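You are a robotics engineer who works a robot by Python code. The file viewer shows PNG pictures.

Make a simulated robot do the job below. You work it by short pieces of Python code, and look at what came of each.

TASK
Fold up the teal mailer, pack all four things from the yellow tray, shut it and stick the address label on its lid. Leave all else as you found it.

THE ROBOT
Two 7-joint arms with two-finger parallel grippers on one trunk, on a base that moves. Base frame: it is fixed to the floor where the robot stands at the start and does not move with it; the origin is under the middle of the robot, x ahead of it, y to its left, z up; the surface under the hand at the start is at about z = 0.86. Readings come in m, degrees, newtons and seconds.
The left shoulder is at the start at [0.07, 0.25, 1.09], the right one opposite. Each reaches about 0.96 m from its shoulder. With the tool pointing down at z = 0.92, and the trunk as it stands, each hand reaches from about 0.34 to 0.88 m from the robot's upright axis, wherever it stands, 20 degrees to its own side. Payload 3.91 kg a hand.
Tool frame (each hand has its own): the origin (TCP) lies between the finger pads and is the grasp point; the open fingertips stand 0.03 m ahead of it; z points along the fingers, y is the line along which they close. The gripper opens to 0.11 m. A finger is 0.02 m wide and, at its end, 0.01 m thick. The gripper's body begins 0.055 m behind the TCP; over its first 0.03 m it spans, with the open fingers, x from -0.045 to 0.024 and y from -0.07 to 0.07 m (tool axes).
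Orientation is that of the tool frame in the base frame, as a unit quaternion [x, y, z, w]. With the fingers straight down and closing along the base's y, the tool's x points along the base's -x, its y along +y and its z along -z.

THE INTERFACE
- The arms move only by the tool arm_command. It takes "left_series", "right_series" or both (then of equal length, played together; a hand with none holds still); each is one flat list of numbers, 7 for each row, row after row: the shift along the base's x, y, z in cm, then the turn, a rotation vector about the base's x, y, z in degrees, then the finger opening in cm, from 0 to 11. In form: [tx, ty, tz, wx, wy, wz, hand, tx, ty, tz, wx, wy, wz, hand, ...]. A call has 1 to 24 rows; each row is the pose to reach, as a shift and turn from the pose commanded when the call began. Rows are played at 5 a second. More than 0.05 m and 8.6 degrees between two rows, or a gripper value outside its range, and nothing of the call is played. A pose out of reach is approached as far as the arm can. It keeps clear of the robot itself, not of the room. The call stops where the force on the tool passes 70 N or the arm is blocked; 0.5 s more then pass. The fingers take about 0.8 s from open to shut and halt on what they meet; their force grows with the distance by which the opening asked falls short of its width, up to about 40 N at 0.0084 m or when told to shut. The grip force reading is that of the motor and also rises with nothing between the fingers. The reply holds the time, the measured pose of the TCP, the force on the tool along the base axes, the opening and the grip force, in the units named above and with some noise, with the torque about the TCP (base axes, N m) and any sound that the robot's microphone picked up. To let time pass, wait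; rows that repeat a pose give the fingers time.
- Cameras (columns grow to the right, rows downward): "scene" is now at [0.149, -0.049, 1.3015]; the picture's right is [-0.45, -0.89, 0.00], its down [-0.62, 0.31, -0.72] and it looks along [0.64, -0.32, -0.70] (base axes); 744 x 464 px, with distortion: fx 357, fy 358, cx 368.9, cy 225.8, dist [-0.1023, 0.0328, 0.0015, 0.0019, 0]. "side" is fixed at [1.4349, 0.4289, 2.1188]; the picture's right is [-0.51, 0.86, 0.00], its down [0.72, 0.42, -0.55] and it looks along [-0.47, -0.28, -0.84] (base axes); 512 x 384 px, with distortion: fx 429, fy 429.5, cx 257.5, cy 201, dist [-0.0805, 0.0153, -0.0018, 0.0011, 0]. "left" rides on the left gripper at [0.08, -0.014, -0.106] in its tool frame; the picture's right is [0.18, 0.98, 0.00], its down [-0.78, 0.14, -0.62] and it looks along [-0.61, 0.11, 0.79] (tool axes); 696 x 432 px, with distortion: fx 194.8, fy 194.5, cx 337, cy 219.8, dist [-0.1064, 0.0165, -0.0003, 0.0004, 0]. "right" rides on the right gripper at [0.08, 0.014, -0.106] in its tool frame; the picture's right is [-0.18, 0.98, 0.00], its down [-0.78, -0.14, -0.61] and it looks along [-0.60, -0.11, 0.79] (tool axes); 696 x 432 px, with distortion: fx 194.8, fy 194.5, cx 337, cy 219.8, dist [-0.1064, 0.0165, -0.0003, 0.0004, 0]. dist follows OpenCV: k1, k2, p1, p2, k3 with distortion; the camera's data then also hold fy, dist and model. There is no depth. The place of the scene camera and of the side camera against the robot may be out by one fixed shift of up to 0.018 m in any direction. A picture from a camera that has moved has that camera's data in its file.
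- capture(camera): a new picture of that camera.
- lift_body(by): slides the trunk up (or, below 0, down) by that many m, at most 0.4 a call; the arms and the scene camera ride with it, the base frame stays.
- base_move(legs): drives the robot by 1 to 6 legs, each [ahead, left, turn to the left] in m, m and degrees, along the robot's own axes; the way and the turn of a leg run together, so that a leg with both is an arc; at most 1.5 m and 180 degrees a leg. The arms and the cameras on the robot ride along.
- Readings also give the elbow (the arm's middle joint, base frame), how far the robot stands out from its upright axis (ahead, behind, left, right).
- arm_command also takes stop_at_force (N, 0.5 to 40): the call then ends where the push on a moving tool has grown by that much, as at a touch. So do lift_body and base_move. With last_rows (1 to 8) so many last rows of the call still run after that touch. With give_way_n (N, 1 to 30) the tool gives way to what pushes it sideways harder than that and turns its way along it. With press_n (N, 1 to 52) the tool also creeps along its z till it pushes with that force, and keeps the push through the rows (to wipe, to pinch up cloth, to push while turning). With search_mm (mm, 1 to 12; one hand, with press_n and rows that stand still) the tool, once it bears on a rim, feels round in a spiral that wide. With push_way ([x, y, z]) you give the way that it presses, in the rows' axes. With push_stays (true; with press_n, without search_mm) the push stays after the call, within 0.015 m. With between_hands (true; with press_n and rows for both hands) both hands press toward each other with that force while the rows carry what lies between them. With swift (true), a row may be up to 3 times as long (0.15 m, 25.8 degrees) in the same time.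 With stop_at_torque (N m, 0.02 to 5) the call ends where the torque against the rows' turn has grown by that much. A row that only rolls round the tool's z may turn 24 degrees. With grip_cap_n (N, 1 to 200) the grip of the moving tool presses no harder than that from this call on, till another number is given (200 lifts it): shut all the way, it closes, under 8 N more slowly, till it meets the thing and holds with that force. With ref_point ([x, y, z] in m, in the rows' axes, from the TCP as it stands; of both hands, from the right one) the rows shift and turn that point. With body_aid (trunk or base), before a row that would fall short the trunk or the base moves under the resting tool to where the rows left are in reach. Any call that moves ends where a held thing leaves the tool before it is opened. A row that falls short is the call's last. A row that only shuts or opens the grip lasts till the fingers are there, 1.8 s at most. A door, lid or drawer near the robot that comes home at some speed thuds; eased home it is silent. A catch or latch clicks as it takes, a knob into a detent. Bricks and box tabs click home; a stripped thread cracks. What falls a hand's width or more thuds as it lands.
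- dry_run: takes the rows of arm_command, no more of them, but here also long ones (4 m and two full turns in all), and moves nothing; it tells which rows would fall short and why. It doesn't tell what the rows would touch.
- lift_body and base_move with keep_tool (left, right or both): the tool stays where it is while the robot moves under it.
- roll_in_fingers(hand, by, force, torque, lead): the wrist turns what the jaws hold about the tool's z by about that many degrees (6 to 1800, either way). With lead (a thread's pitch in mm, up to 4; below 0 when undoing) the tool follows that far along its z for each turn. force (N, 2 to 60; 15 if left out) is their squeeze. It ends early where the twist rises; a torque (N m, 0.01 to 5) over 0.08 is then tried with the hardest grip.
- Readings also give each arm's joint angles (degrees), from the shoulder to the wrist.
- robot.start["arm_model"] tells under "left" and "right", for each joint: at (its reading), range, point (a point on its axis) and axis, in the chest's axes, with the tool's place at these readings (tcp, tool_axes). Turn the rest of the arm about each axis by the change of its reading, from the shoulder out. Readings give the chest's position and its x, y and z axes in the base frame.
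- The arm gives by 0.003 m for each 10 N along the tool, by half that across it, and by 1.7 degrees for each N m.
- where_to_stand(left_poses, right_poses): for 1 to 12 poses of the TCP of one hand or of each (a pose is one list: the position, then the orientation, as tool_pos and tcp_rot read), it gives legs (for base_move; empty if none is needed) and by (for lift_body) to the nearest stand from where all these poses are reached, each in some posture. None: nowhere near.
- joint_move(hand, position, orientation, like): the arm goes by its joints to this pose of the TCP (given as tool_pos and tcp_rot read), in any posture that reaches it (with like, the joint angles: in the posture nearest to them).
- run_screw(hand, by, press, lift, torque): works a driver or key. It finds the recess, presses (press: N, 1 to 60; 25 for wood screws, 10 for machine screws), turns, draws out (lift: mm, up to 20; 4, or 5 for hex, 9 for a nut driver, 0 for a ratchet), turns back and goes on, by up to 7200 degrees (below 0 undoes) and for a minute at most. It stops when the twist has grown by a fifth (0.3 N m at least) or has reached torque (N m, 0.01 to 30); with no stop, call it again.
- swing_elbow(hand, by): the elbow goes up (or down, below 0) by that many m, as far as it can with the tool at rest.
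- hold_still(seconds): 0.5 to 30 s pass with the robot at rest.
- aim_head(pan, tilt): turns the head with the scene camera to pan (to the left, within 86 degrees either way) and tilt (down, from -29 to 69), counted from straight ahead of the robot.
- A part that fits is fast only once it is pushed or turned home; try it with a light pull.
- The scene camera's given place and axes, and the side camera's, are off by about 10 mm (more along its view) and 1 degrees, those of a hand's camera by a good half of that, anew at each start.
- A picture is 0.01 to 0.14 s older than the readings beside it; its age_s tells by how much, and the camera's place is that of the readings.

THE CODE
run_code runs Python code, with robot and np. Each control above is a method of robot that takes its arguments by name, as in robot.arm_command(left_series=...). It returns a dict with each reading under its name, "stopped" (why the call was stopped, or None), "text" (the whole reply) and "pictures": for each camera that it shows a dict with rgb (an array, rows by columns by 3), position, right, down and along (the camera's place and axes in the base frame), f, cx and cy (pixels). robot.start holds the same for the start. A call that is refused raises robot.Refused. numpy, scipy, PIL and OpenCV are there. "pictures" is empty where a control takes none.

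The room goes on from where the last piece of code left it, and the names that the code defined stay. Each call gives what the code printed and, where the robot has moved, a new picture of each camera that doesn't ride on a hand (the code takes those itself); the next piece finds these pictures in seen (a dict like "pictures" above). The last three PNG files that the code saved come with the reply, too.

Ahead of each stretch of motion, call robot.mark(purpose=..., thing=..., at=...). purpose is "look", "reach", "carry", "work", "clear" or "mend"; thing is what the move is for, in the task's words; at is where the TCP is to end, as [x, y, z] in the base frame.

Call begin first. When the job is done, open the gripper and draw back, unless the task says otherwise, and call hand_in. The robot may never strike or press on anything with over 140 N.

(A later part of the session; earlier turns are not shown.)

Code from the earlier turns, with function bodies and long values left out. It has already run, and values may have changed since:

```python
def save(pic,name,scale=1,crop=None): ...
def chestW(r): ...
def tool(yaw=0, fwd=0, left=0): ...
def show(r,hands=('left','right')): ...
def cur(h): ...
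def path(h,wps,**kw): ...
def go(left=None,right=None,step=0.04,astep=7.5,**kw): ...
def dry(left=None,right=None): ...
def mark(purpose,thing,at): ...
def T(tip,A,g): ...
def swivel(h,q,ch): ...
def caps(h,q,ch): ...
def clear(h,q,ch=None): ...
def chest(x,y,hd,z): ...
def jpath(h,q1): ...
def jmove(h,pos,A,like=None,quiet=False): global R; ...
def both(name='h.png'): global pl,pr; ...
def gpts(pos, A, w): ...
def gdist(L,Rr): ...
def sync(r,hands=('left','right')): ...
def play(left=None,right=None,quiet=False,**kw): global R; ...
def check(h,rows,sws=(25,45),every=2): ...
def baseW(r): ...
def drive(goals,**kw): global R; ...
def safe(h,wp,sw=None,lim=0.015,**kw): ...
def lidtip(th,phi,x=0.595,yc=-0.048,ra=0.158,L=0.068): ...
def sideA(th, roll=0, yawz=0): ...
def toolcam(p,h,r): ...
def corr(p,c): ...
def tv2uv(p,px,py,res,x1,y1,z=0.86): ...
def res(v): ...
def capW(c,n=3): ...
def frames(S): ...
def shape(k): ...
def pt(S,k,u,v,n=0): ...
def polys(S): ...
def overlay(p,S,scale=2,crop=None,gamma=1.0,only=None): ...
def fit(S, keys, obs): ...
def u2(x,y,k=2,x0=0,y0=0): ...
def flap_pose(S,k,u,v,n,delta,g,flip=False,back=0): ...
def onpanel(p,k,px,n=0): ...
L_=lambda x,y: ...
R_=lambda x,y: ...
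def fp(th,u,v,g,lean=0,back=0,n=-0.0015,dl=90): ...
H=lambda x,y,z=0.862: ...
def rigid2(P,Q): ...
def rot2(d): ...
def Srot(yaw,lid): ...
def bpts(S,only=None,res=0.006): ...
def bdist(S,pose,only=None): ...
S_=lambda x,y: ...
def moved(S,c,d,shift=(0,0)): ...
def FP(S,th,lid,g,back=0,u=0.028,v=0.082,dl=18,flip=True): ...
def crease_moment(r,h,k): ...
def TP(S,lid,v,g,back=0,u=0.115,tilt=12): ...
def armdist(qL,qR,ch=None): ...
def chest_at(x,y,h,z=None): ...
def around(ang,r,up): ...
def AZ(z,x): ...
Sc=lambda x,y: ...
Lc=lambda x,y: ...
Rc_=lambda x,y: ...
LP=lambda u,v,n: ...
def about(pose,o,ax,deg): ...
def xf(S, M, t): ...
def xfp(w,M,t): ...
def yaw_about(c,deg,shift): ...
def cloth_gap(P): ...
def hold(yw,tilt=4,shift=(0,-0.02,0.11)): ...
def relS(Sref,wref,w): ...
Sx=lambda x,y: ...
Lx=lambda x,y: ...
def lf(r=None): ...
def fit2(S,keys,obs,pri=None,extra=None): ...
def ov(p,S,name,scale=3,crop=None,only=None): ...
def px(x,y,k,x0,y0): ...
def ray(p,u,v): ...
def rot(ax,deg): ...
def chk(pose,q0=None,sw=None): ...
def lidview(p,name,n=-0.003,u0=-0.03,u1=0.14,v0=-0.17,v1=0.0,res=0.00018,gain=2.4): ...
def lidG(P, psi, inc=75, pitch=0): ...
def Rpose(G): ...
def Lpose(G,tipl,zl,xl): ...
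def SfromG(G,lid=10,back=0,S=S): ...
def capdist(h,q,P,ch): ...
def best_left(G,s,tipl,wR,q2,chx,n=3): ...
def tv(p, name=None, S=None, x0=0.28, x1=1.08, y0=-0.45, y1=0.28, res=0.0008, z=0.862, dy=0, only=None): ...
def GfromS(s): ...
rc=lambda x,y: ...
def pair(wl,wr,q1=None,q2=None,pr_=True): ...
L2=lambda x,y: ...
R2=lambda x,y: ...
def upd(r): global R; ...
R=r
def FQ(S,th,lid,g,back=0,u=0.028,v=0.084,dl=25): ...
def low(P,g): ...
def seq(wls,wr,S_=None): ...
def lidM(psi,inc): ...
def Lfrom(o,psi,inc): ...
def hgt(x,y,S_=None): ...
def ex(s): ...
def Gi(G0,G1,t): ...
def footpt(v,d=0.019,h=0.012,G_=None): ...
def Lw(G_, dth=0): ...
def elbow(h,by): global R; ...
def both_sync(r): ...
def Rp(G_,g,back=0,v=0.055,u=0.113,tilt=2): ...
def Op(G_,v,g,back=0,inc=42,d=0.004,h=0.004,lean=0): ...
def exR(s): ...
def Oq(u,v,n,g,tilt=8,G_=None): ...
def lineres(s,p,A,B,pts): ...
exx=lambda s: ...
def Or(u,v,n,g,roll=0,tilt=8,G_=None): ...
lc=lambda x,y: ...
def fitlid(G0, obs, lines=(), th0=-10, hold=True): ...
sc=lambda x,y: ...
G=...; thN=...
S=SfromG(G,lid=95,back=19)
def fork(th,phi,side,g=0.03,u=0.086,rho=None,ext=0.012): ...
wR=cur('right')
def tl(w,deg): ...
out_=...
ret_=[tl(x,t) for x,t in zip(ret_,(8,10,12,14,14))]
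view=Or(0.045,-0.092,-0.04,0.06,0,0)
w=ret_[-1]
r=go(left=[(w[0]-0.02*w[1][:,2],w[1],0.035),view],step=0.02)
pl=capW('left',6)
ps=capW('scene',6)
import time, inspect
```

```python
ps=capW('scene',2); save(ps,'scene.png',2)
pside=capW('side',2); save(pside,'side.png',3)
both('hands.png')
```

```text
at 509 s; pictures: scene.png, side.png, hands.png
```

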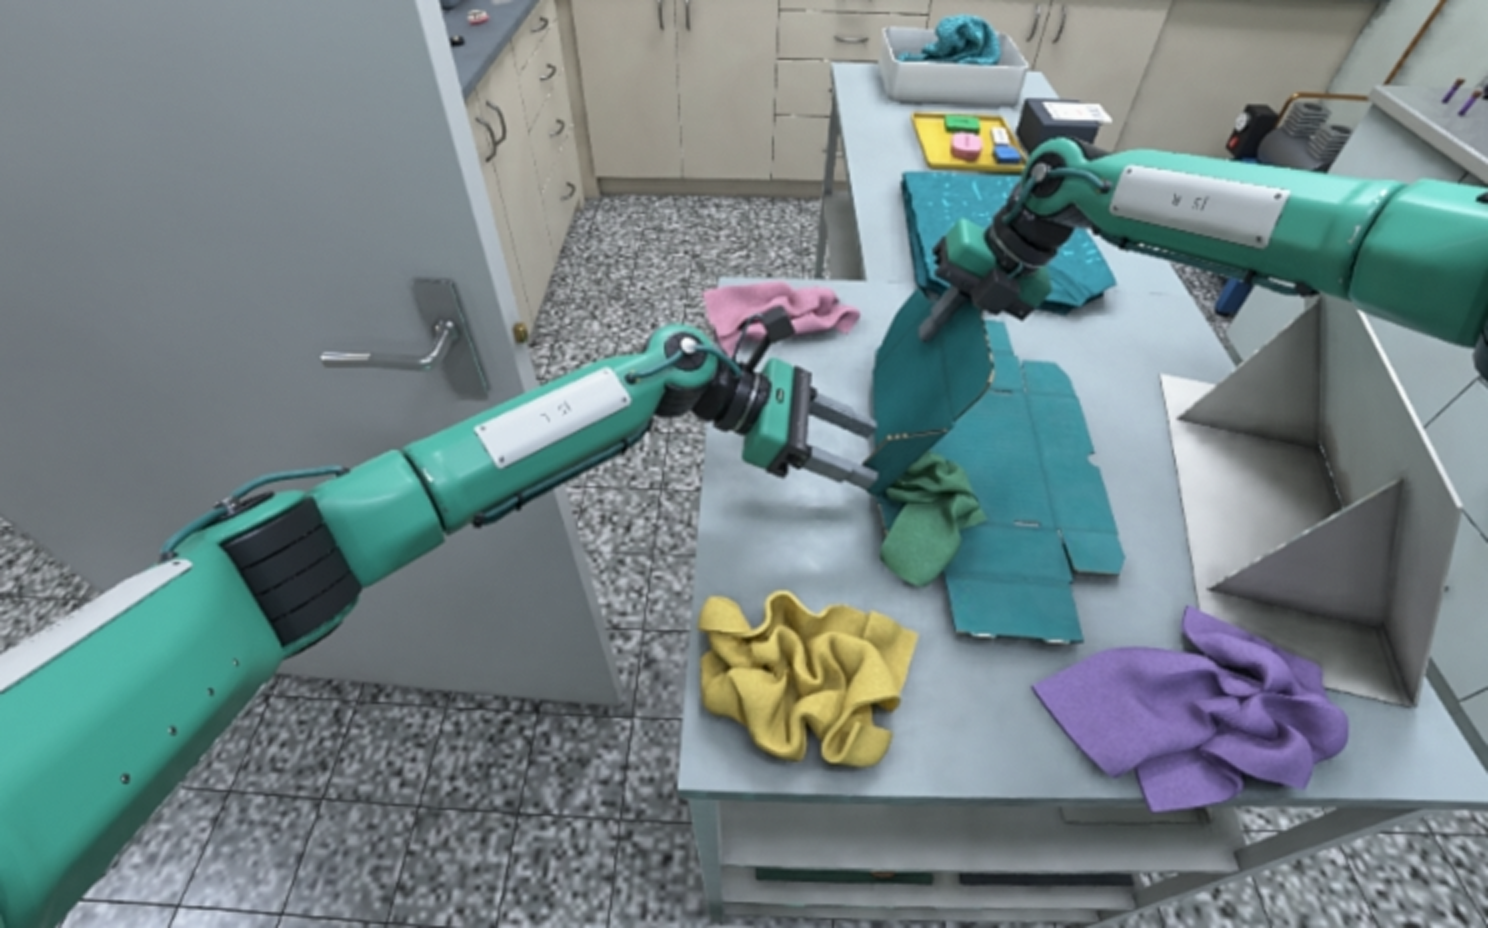

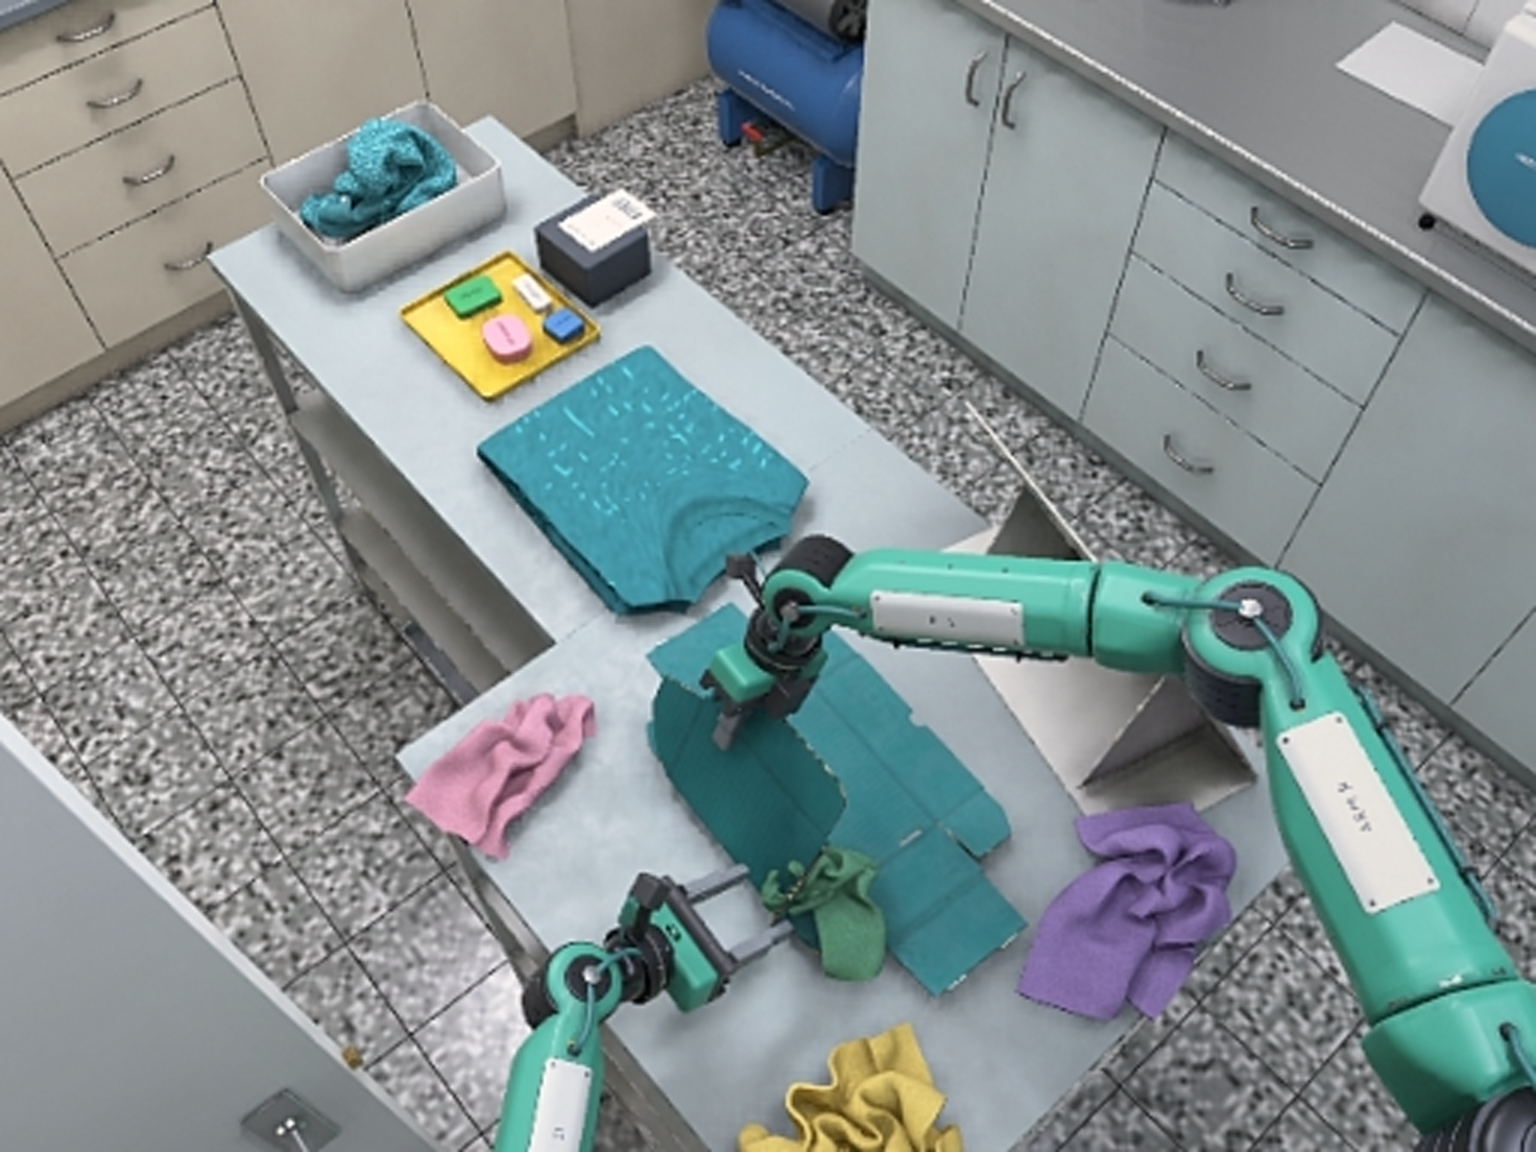

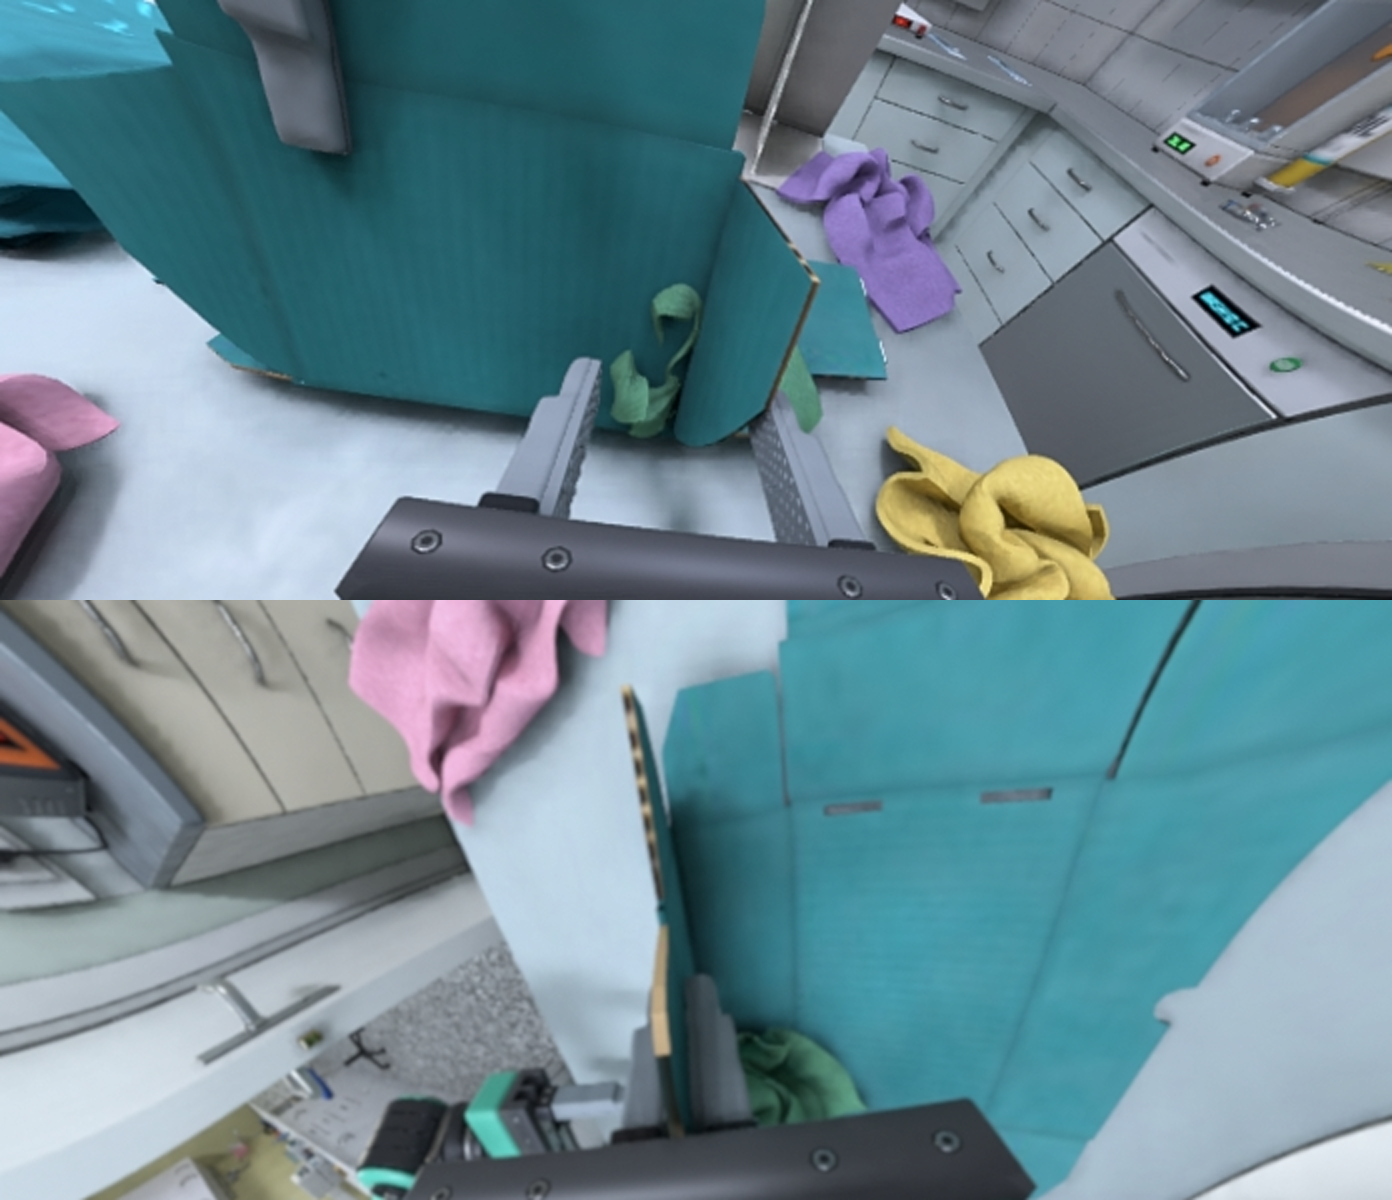

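```python
pl=capW('left',5)
save(pl,'a.png',7,(260,110,440,250))
lidview(pl,'b.png')
print(G, S)
show(R,('left','right'))
print(R['left_joint angles'],R['right_joint angles'])
```

```text
(array([0.7176, 0.0028, 0.8792]), array([[-0.0117,  0.9968, -0.0788],
       [-0.4049, -0.0768, -0.9111],
       [ 0.9143, -0.0212, -0.4045]])) {'x': np.float64(0.7070567863830614), 'y': np.float64(-0.1277259958119612), 'yaw': np.float64(-4.40194777540968), 'z': np.float64(0.8576504188706395), 'roll': np.float64(-0.13449496351458753), 'pitch': np.float64(1.2138502242250857), 'front': 0, 'back': 19, 'lid': 95, 'tuck': 0, 'dustN': np.float64(-7.046601857037779), 'dustF': 3.485546429481298, 'eFN': 10.092850213149177, 'eFF': 0, 'eBN': 13.105038941999515, 'eBF': 0, 'sideN': 3.4883204209714482, 'sideF': 0, 'innN': 0, 'innF': 0}
t 508.5 stopped: None
  left tcp [0.6309 0.0552 0.9512] tip [0.6283 0.0278 0.9391] z [-0.09 -0.91 -0.4 ] F [-1.1  0.6  0.7] T [-0.02  0.   -0.01] w 0.0598 gf 0.8 
     elbow [0.38 0.49 1.07] [53.0, 12.5, -69.2, 65.9, -63.9, 50.6, -75.2]
  right tcp [ 0.7652 -0.0522  1.0072] tip [ 0.7673 -0.0397  0.98  ] z [ 0.07  0.42 -0.91] F [ 2.1 -1.1  1.3] T [-0.12  0.15  0.07] w 0.0023 gf 40.2 
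     elbow [ 0.43 -0.29  1.3 ] [88.4, 33.9, -108.4, 62.7, -59.6, 57.6, 24.7]
  >> left joints allow a turn about the tool's z of: [100.0, -300.0]
[53.0, 12.5, -69.2, 65.9, -63.9, 50.6, -75.2] [88.4, 33.9, -108.4, 62.7, -59.6, 57.6, 24.7]
at 509 s; pictures: a.png, b.png
```

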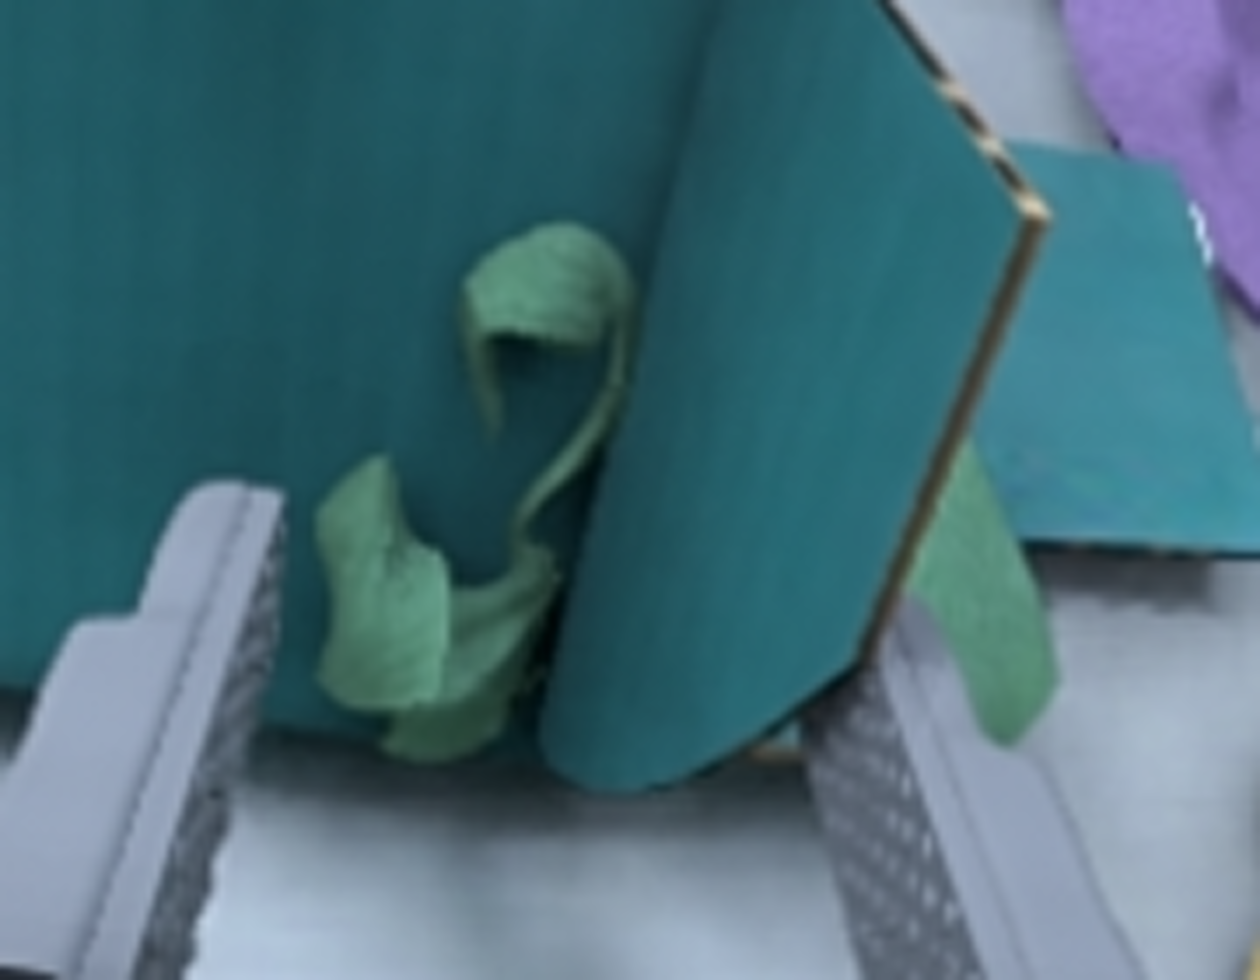

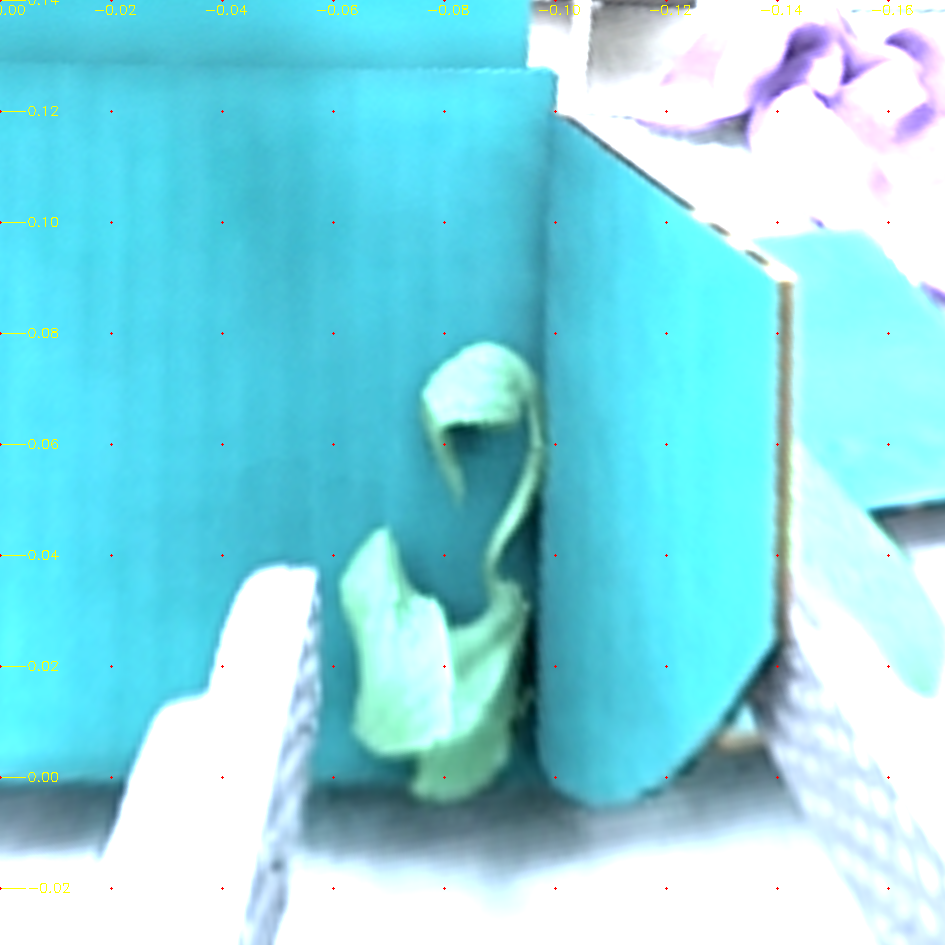

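```python
qL=np.array(R['left_joint angles']);qR=np.array(R['right_joint angles']);ch=chestW(R);swL=swivel('left',qL,ch);swR=swivel('right',qR,ch)
wp=[Or(0.04,-0.093,-0.064,0.06,0,0),Or(0.033,-0.078,-0.06,0.046,0,0),Or(0.030,-0.078,-0.013,0.046,0,0)]
for w in wp: pair(w,cur('right'))
mark('mend','green cloth caught in the lid',wp[-1][0])
go(left=wp,step=0.014,quiet=True); lf()
pl=capW('left',4); save(pl,'a.png',6,(250,100,450,260)); lidview(pl,'b.png')
```

```text
[ 52.  15. -68.  68. -64.  52. -75.] 0.0 [  88.   34. -108.   63.  -59.   57.   24.] 0.0 arm 0.155 g 0.111 door 0.127 board 0.091
[ 53.  13. -68.  63. -62.  53. -78.] 0.0 [  88.   34. -108.   63.  -59.   57.   24.] 0.0 arm 0.147 g 0.107 door 0.121 board 0.091
[ 53.   8. -71.  57. -61.  50. -81.] 0.0 [  88.   34. -108.   63.  -59.   57.   24.] 0.0 arm 0.119 g 0.097 door 0.153 board 0.091
tip lid [ 0.03  -0.078 -0.013] F lid [-0.   0.2 -0.1] Fr lid [2.6 0.2 0.5] w 0.0464 0.0 None
at 511 s; pictures: scene, side, a.png, b.png
```

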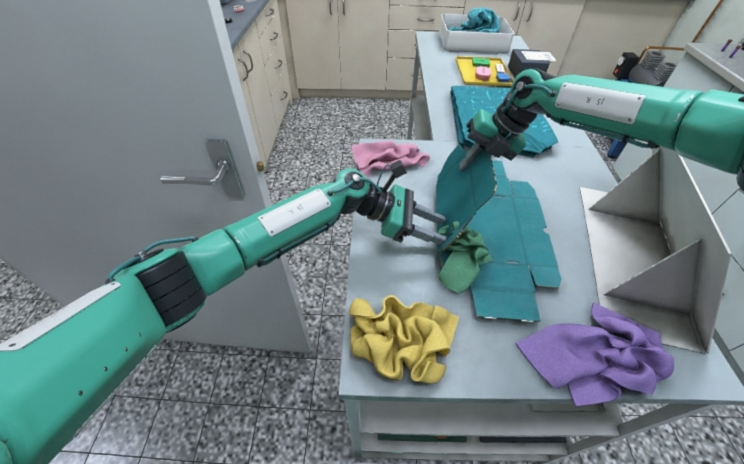

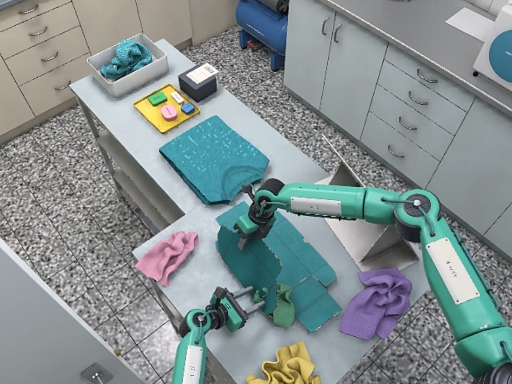

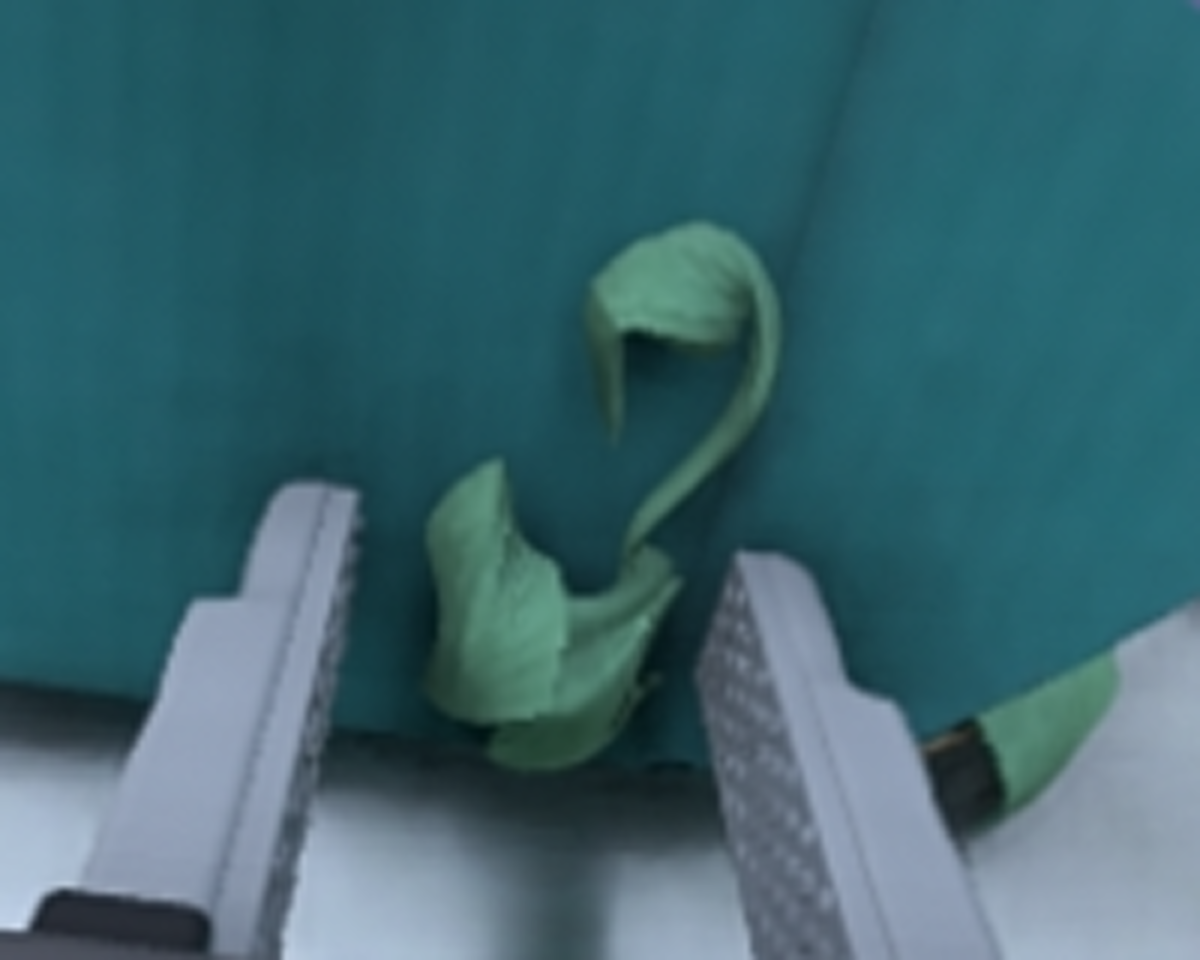

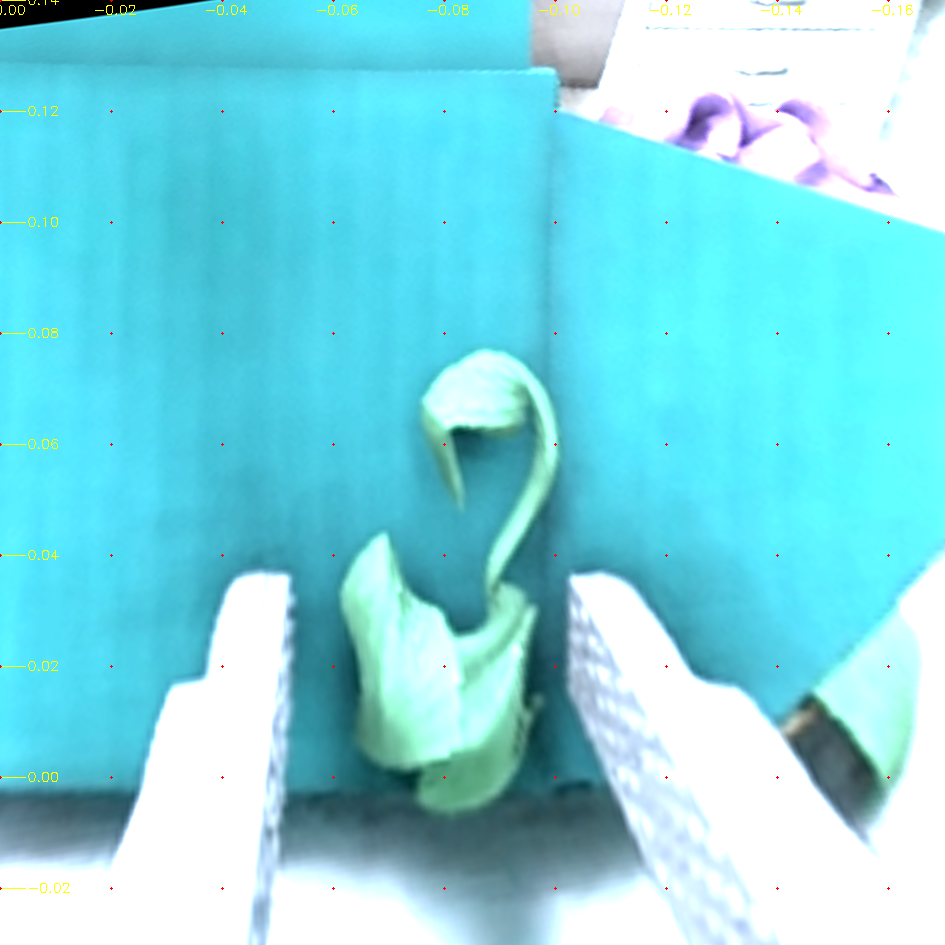

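```python
play(left=[Or(0.030,-0.078,-0.013,g,0,0) for g in (0.03,0.015,0.0,0.0)],quiet=True); lf()
pl=capW('left',3); save(pl,'a.png',6,(250,100,450,260))
go(left=[Or(0.052,-0.068,-0.013,0,0,0)],step=0.005,quiet=True,stop_at_force=5); lf()
pl=capW('left',4); save(pl,'b.png',6,(250,100,450,260)); lidview(pl,'c.png')
```

```text
tip lid [ 0.03  -0.078 -0.013] F lid [ 0.9 -0.1 -1.6] Fr lid [0.7 0.6 0.6] w 0.0031 39.7 None
tip lid [ 0.0532 -0.0672 -0.0117] F lid [-0.5  0.4 -1. ] Fr lid [ 3.5  1.  -0.7] w 0.0031 40.5 None
at 514 s; pictures: scene, side, a.png, b.png, c.png
```

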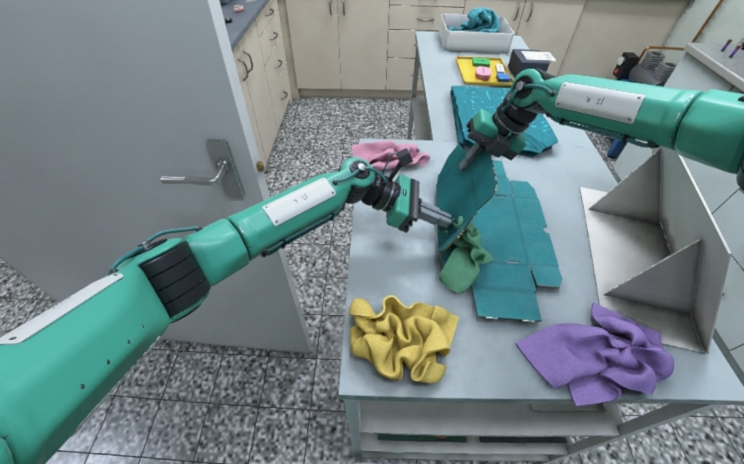

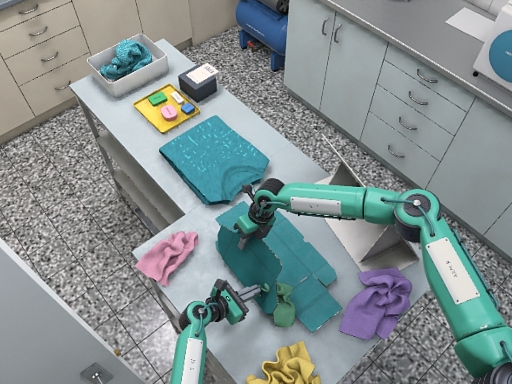

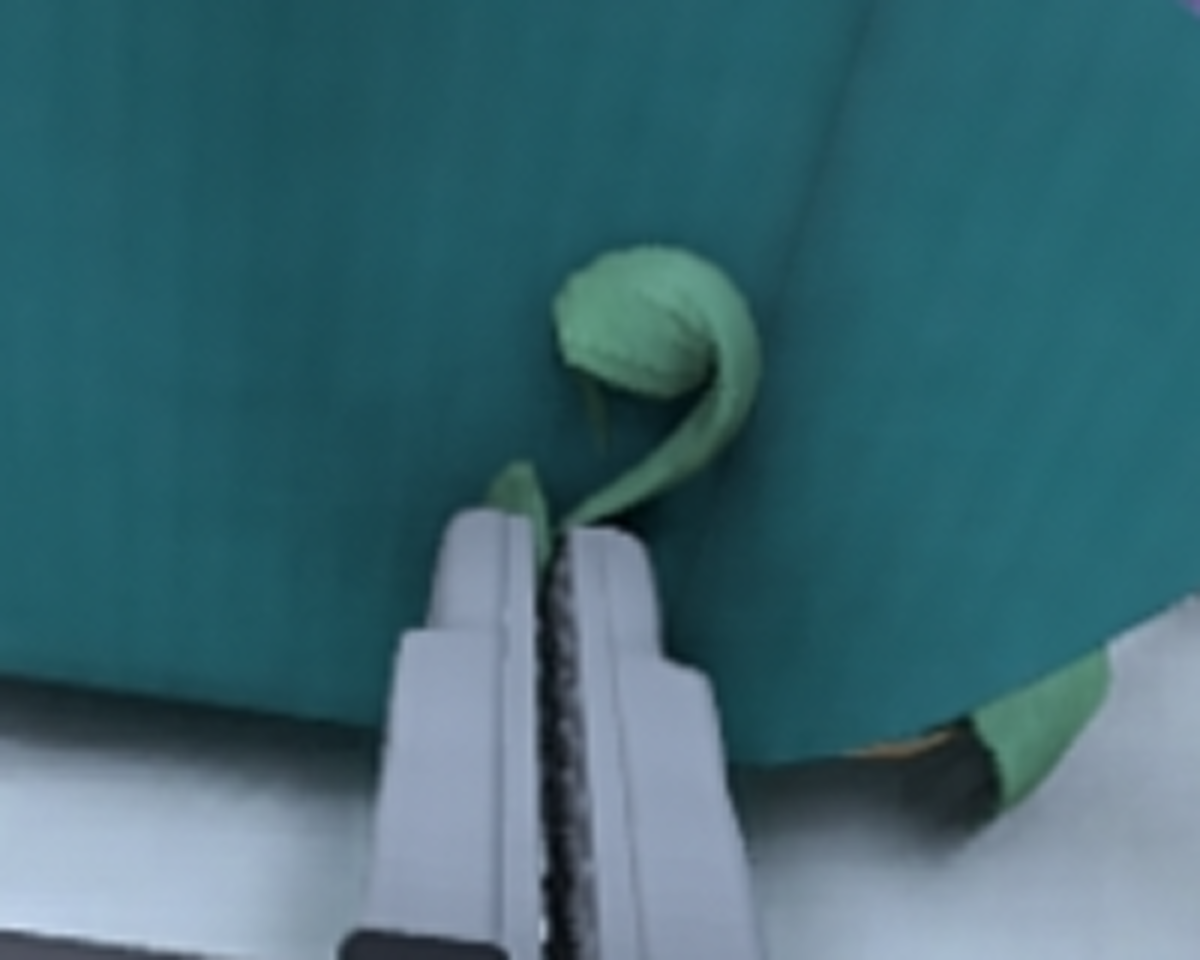

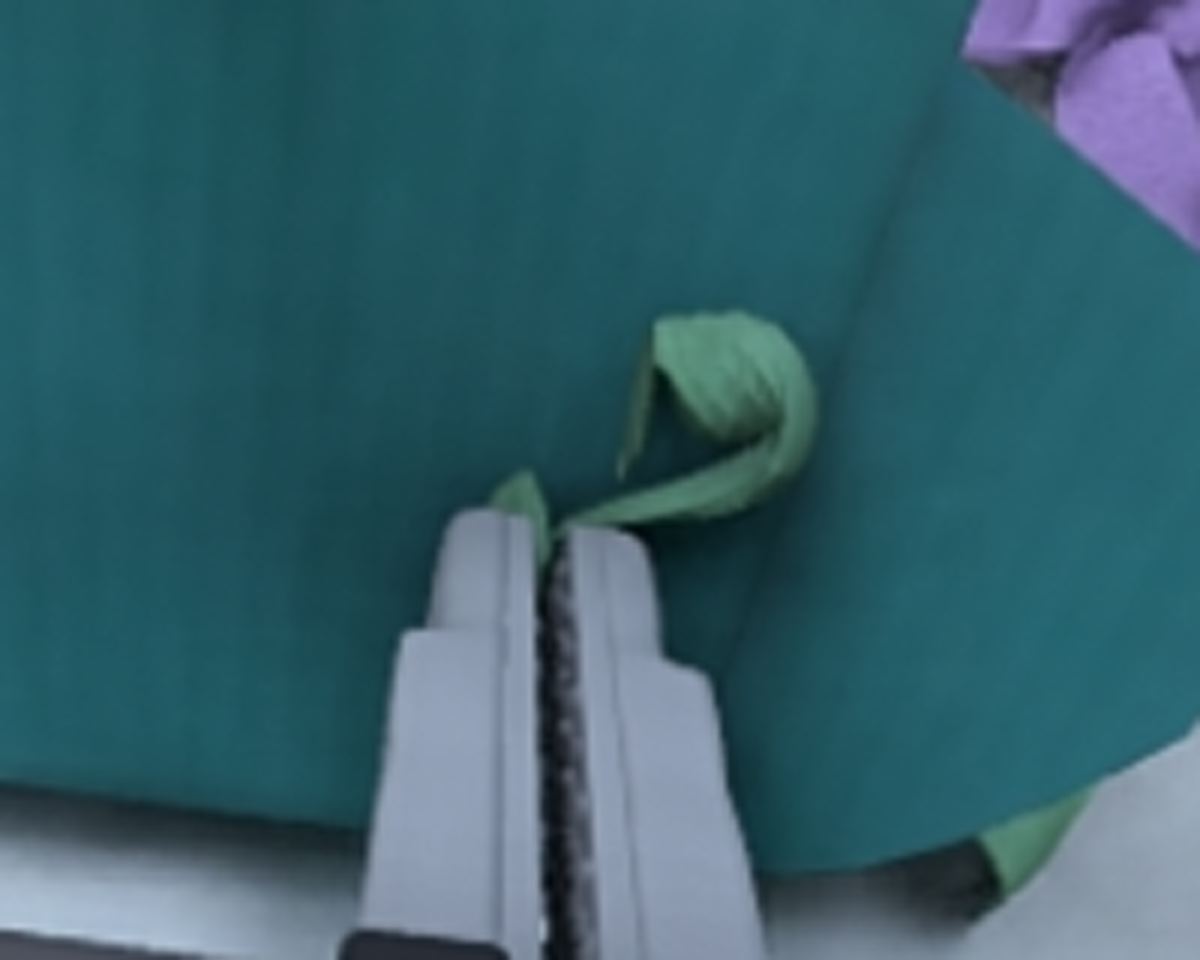

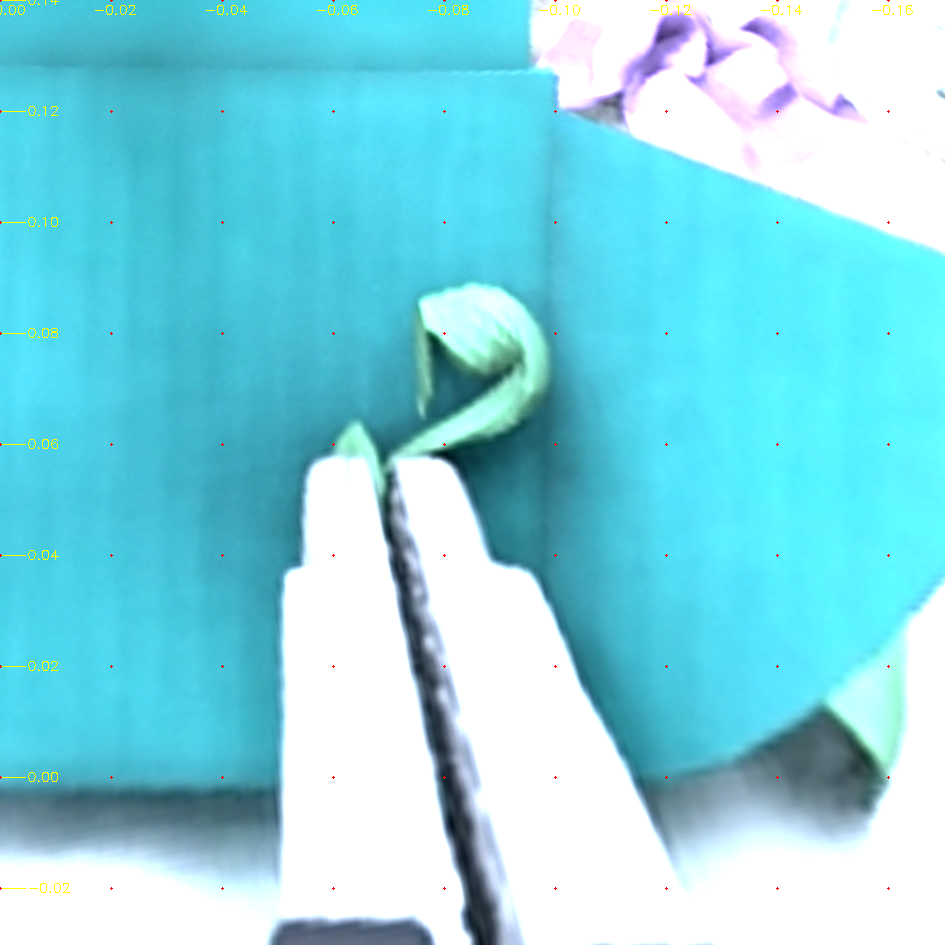

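```python
wp=[Or(0.047,-0.085,-0.012,0,0,0),Or(0.045,-0.10,-0.013,0,0,0),Or(0.045,-0.118,-0.018,0,0,0)]
go(left=wp,step=0.005,quiet=True,stop_at_force=5); lf()
pl=capW('left',4); save(pl,'b.png',6,(250,100,450,260)); lidview(pl,'c.png',v0=-0.2,v1=-0.03)
ps=capW('scene',3); save(ps,'a.png',7,(390,180,520,310))
```

```text
tip lid [ 0.0451 -0.0981 -0.0135] F lid [-0.3 -0.7 -0.5] Fr lid [ 1.6  1.1 -0.8] w 0.0032 40.2 stopped in row 9 (left hand): the force on the tool changed by as much as was asked; the commanded pose now lies on the row's line, as far along as the tool got
at 516 s; pictures: scene, side, b.png, c.png, a.png
```

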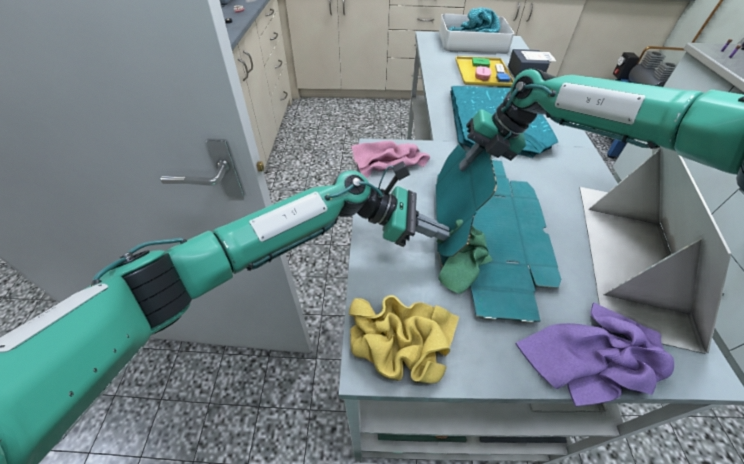

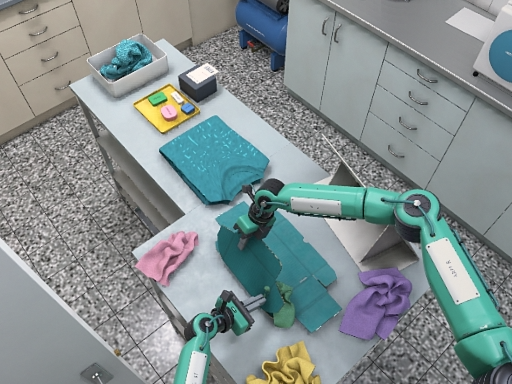

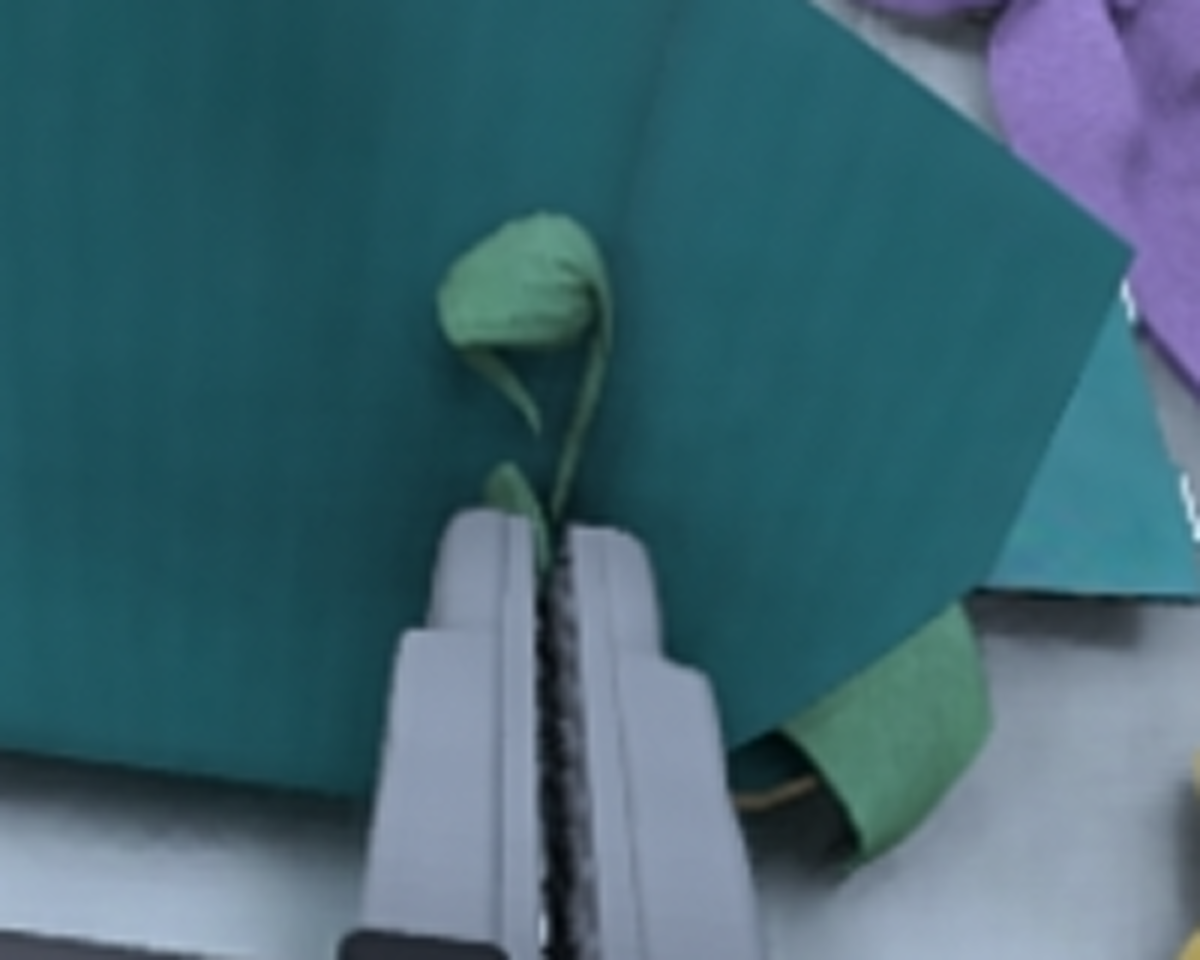

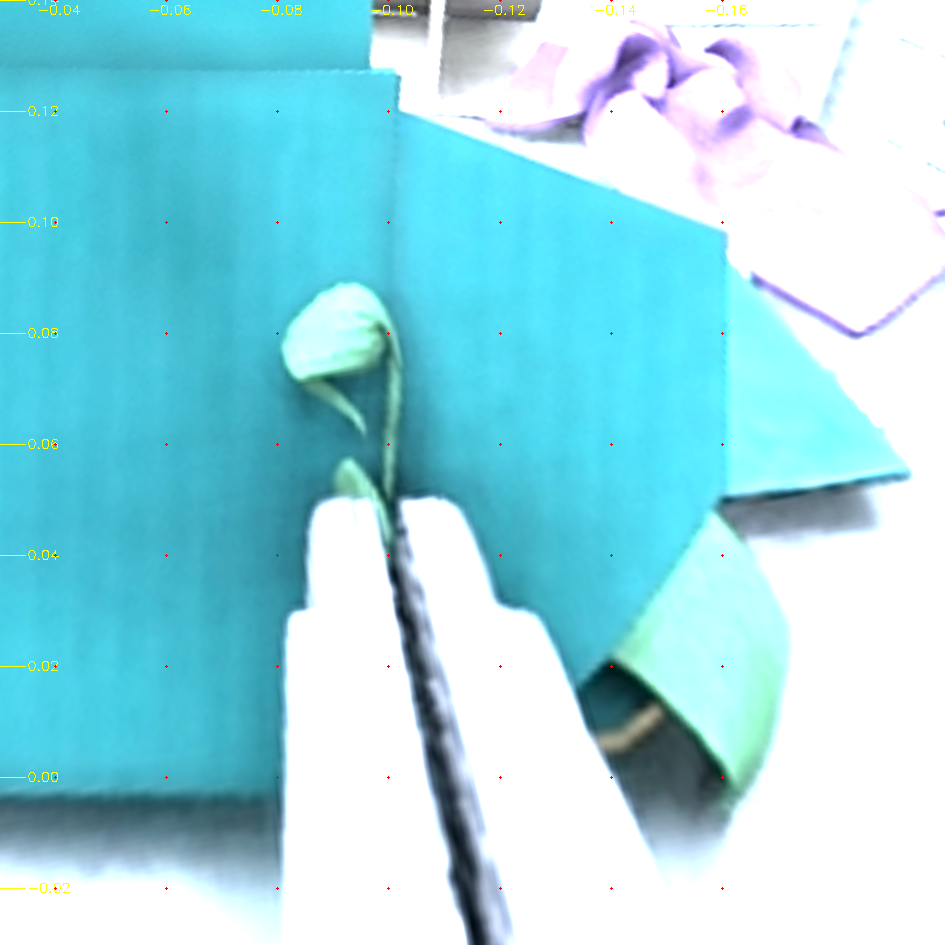

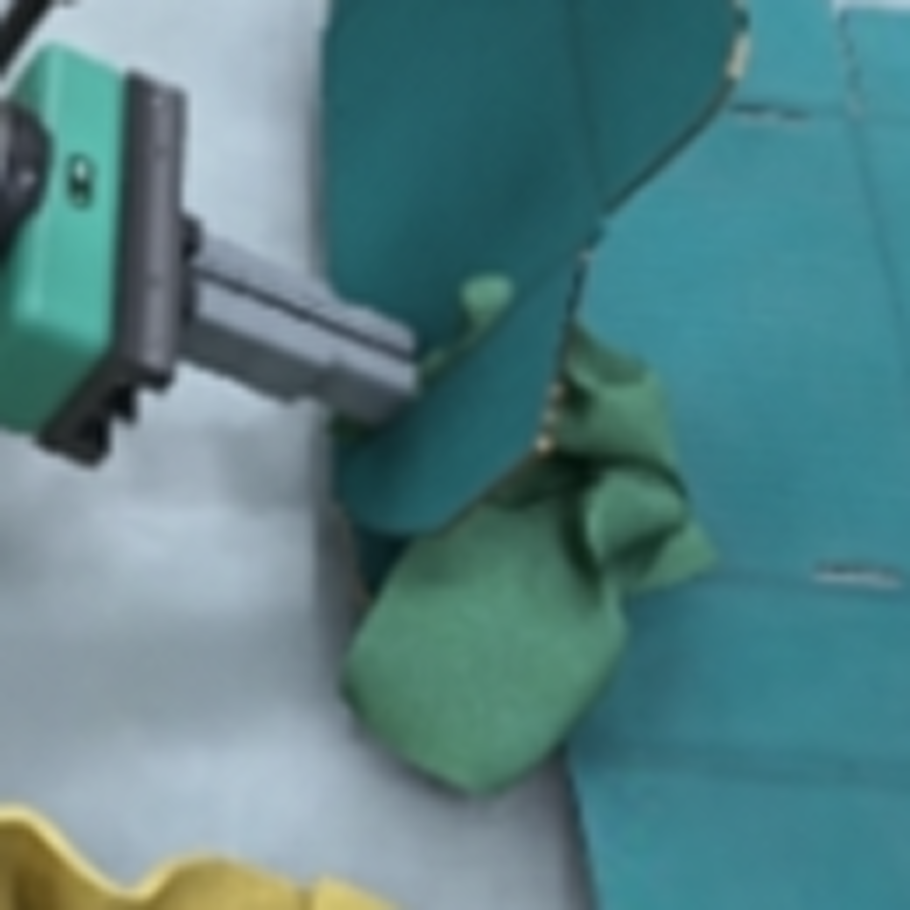

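```python
sync(R)
qL=np.array(R['left_joint angles']);qR=np.array(R['right_joint angles']);ch=chestW(R);swL=swivel('left',qL,ch);swR=swivel('right',qR,ch)
wp=[Or(0.052,-0.078,-0.011,0,10,0),Or(0.07,-0.068,-0.010,0,55,0),Or(0.092,-0.064,-0.009,0,100,0),Or(0.112,-0.066,-0.009,0,105,0)]
for w in wp+[Or(0.1243,-0.1,-0.007,0,100,0),Or(0.14,-0.16,-0.007,0,100,0)]: pair(w,cur('right'))
```

```text
[ 54.   7. -70.  59. -63.  50. -67.] 0.0 [  88.   33. -108.   62.  -59.   58.   24.] 0.0 arm 0.099 g 0.08 door 0.159 board 0.092
[ 56.   6. -70.  58. -63.  51. -21.] 0.0 [  88.   33. -108.   62.  -59.   58.   24.] 0.0 arm 0.083 g 0.069 door 0.16 board 0.092
[ 57.   5. -69.  58. -64.  51.  26.] 0.0 [  88.   33. -108.   62.  -59.   58.   24.] 0.0 arm 0.067 g 0.05 door 0.163 board 0.092
[ 58.   5. -69.  60. -65.  51.  34.] 0.0 [  88.   33. -108.   62.  -59.   58.   24.] 0.0 arm 0.054 g 0.037 door 0.167 board 0.092
[ 57.   8. -70.  70. -70.  47.  36.] 0.0 [  88.   33. -108.   62.  -59.   58.   24.] 0.0 arm 0.077 g 0.066 door 0.182 board 0.092
[ 54.  13. -71.  84. -79.  43.  49.] 0.0 [  88.   33. -108.   62.  -59.   58.   24.] 0.0 arm 0.11 g 0.087 door 0.211 board 0.092
at 516 s; pictures: none, as the robot has not moved
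```

```python
mark('mend','green cloth caught in the lid',wp[-1][0])
go(left=wp[:3],step=0.006,astep=7,quiet=True,stop_at_force=6); lf()
pl=capW('left',4); save(pl,'b.png',4,(200,60,500,300)); lidview(pl,'c.png',v0=-0.15,v1=0.02,u0=0,u1=0.16)
ps=capW('scene',3); save(ps,'a.png',7,(390,160,520,300))
```

```text
tip lid [ 0.0469 -0.097  -0.0122] F lid [ 0.2 -1.7 -0.4] Fr lid [ 1.9  3.2 -0.9] w 0.0032 40.1 stopped in row 3 (left hand): the force on the tool changed by as much as was asked; the commanded pose now lies on the row's line, as far along as the tool got
at 517 s; pictures: scene, side, b.png, c.png, a.png
```

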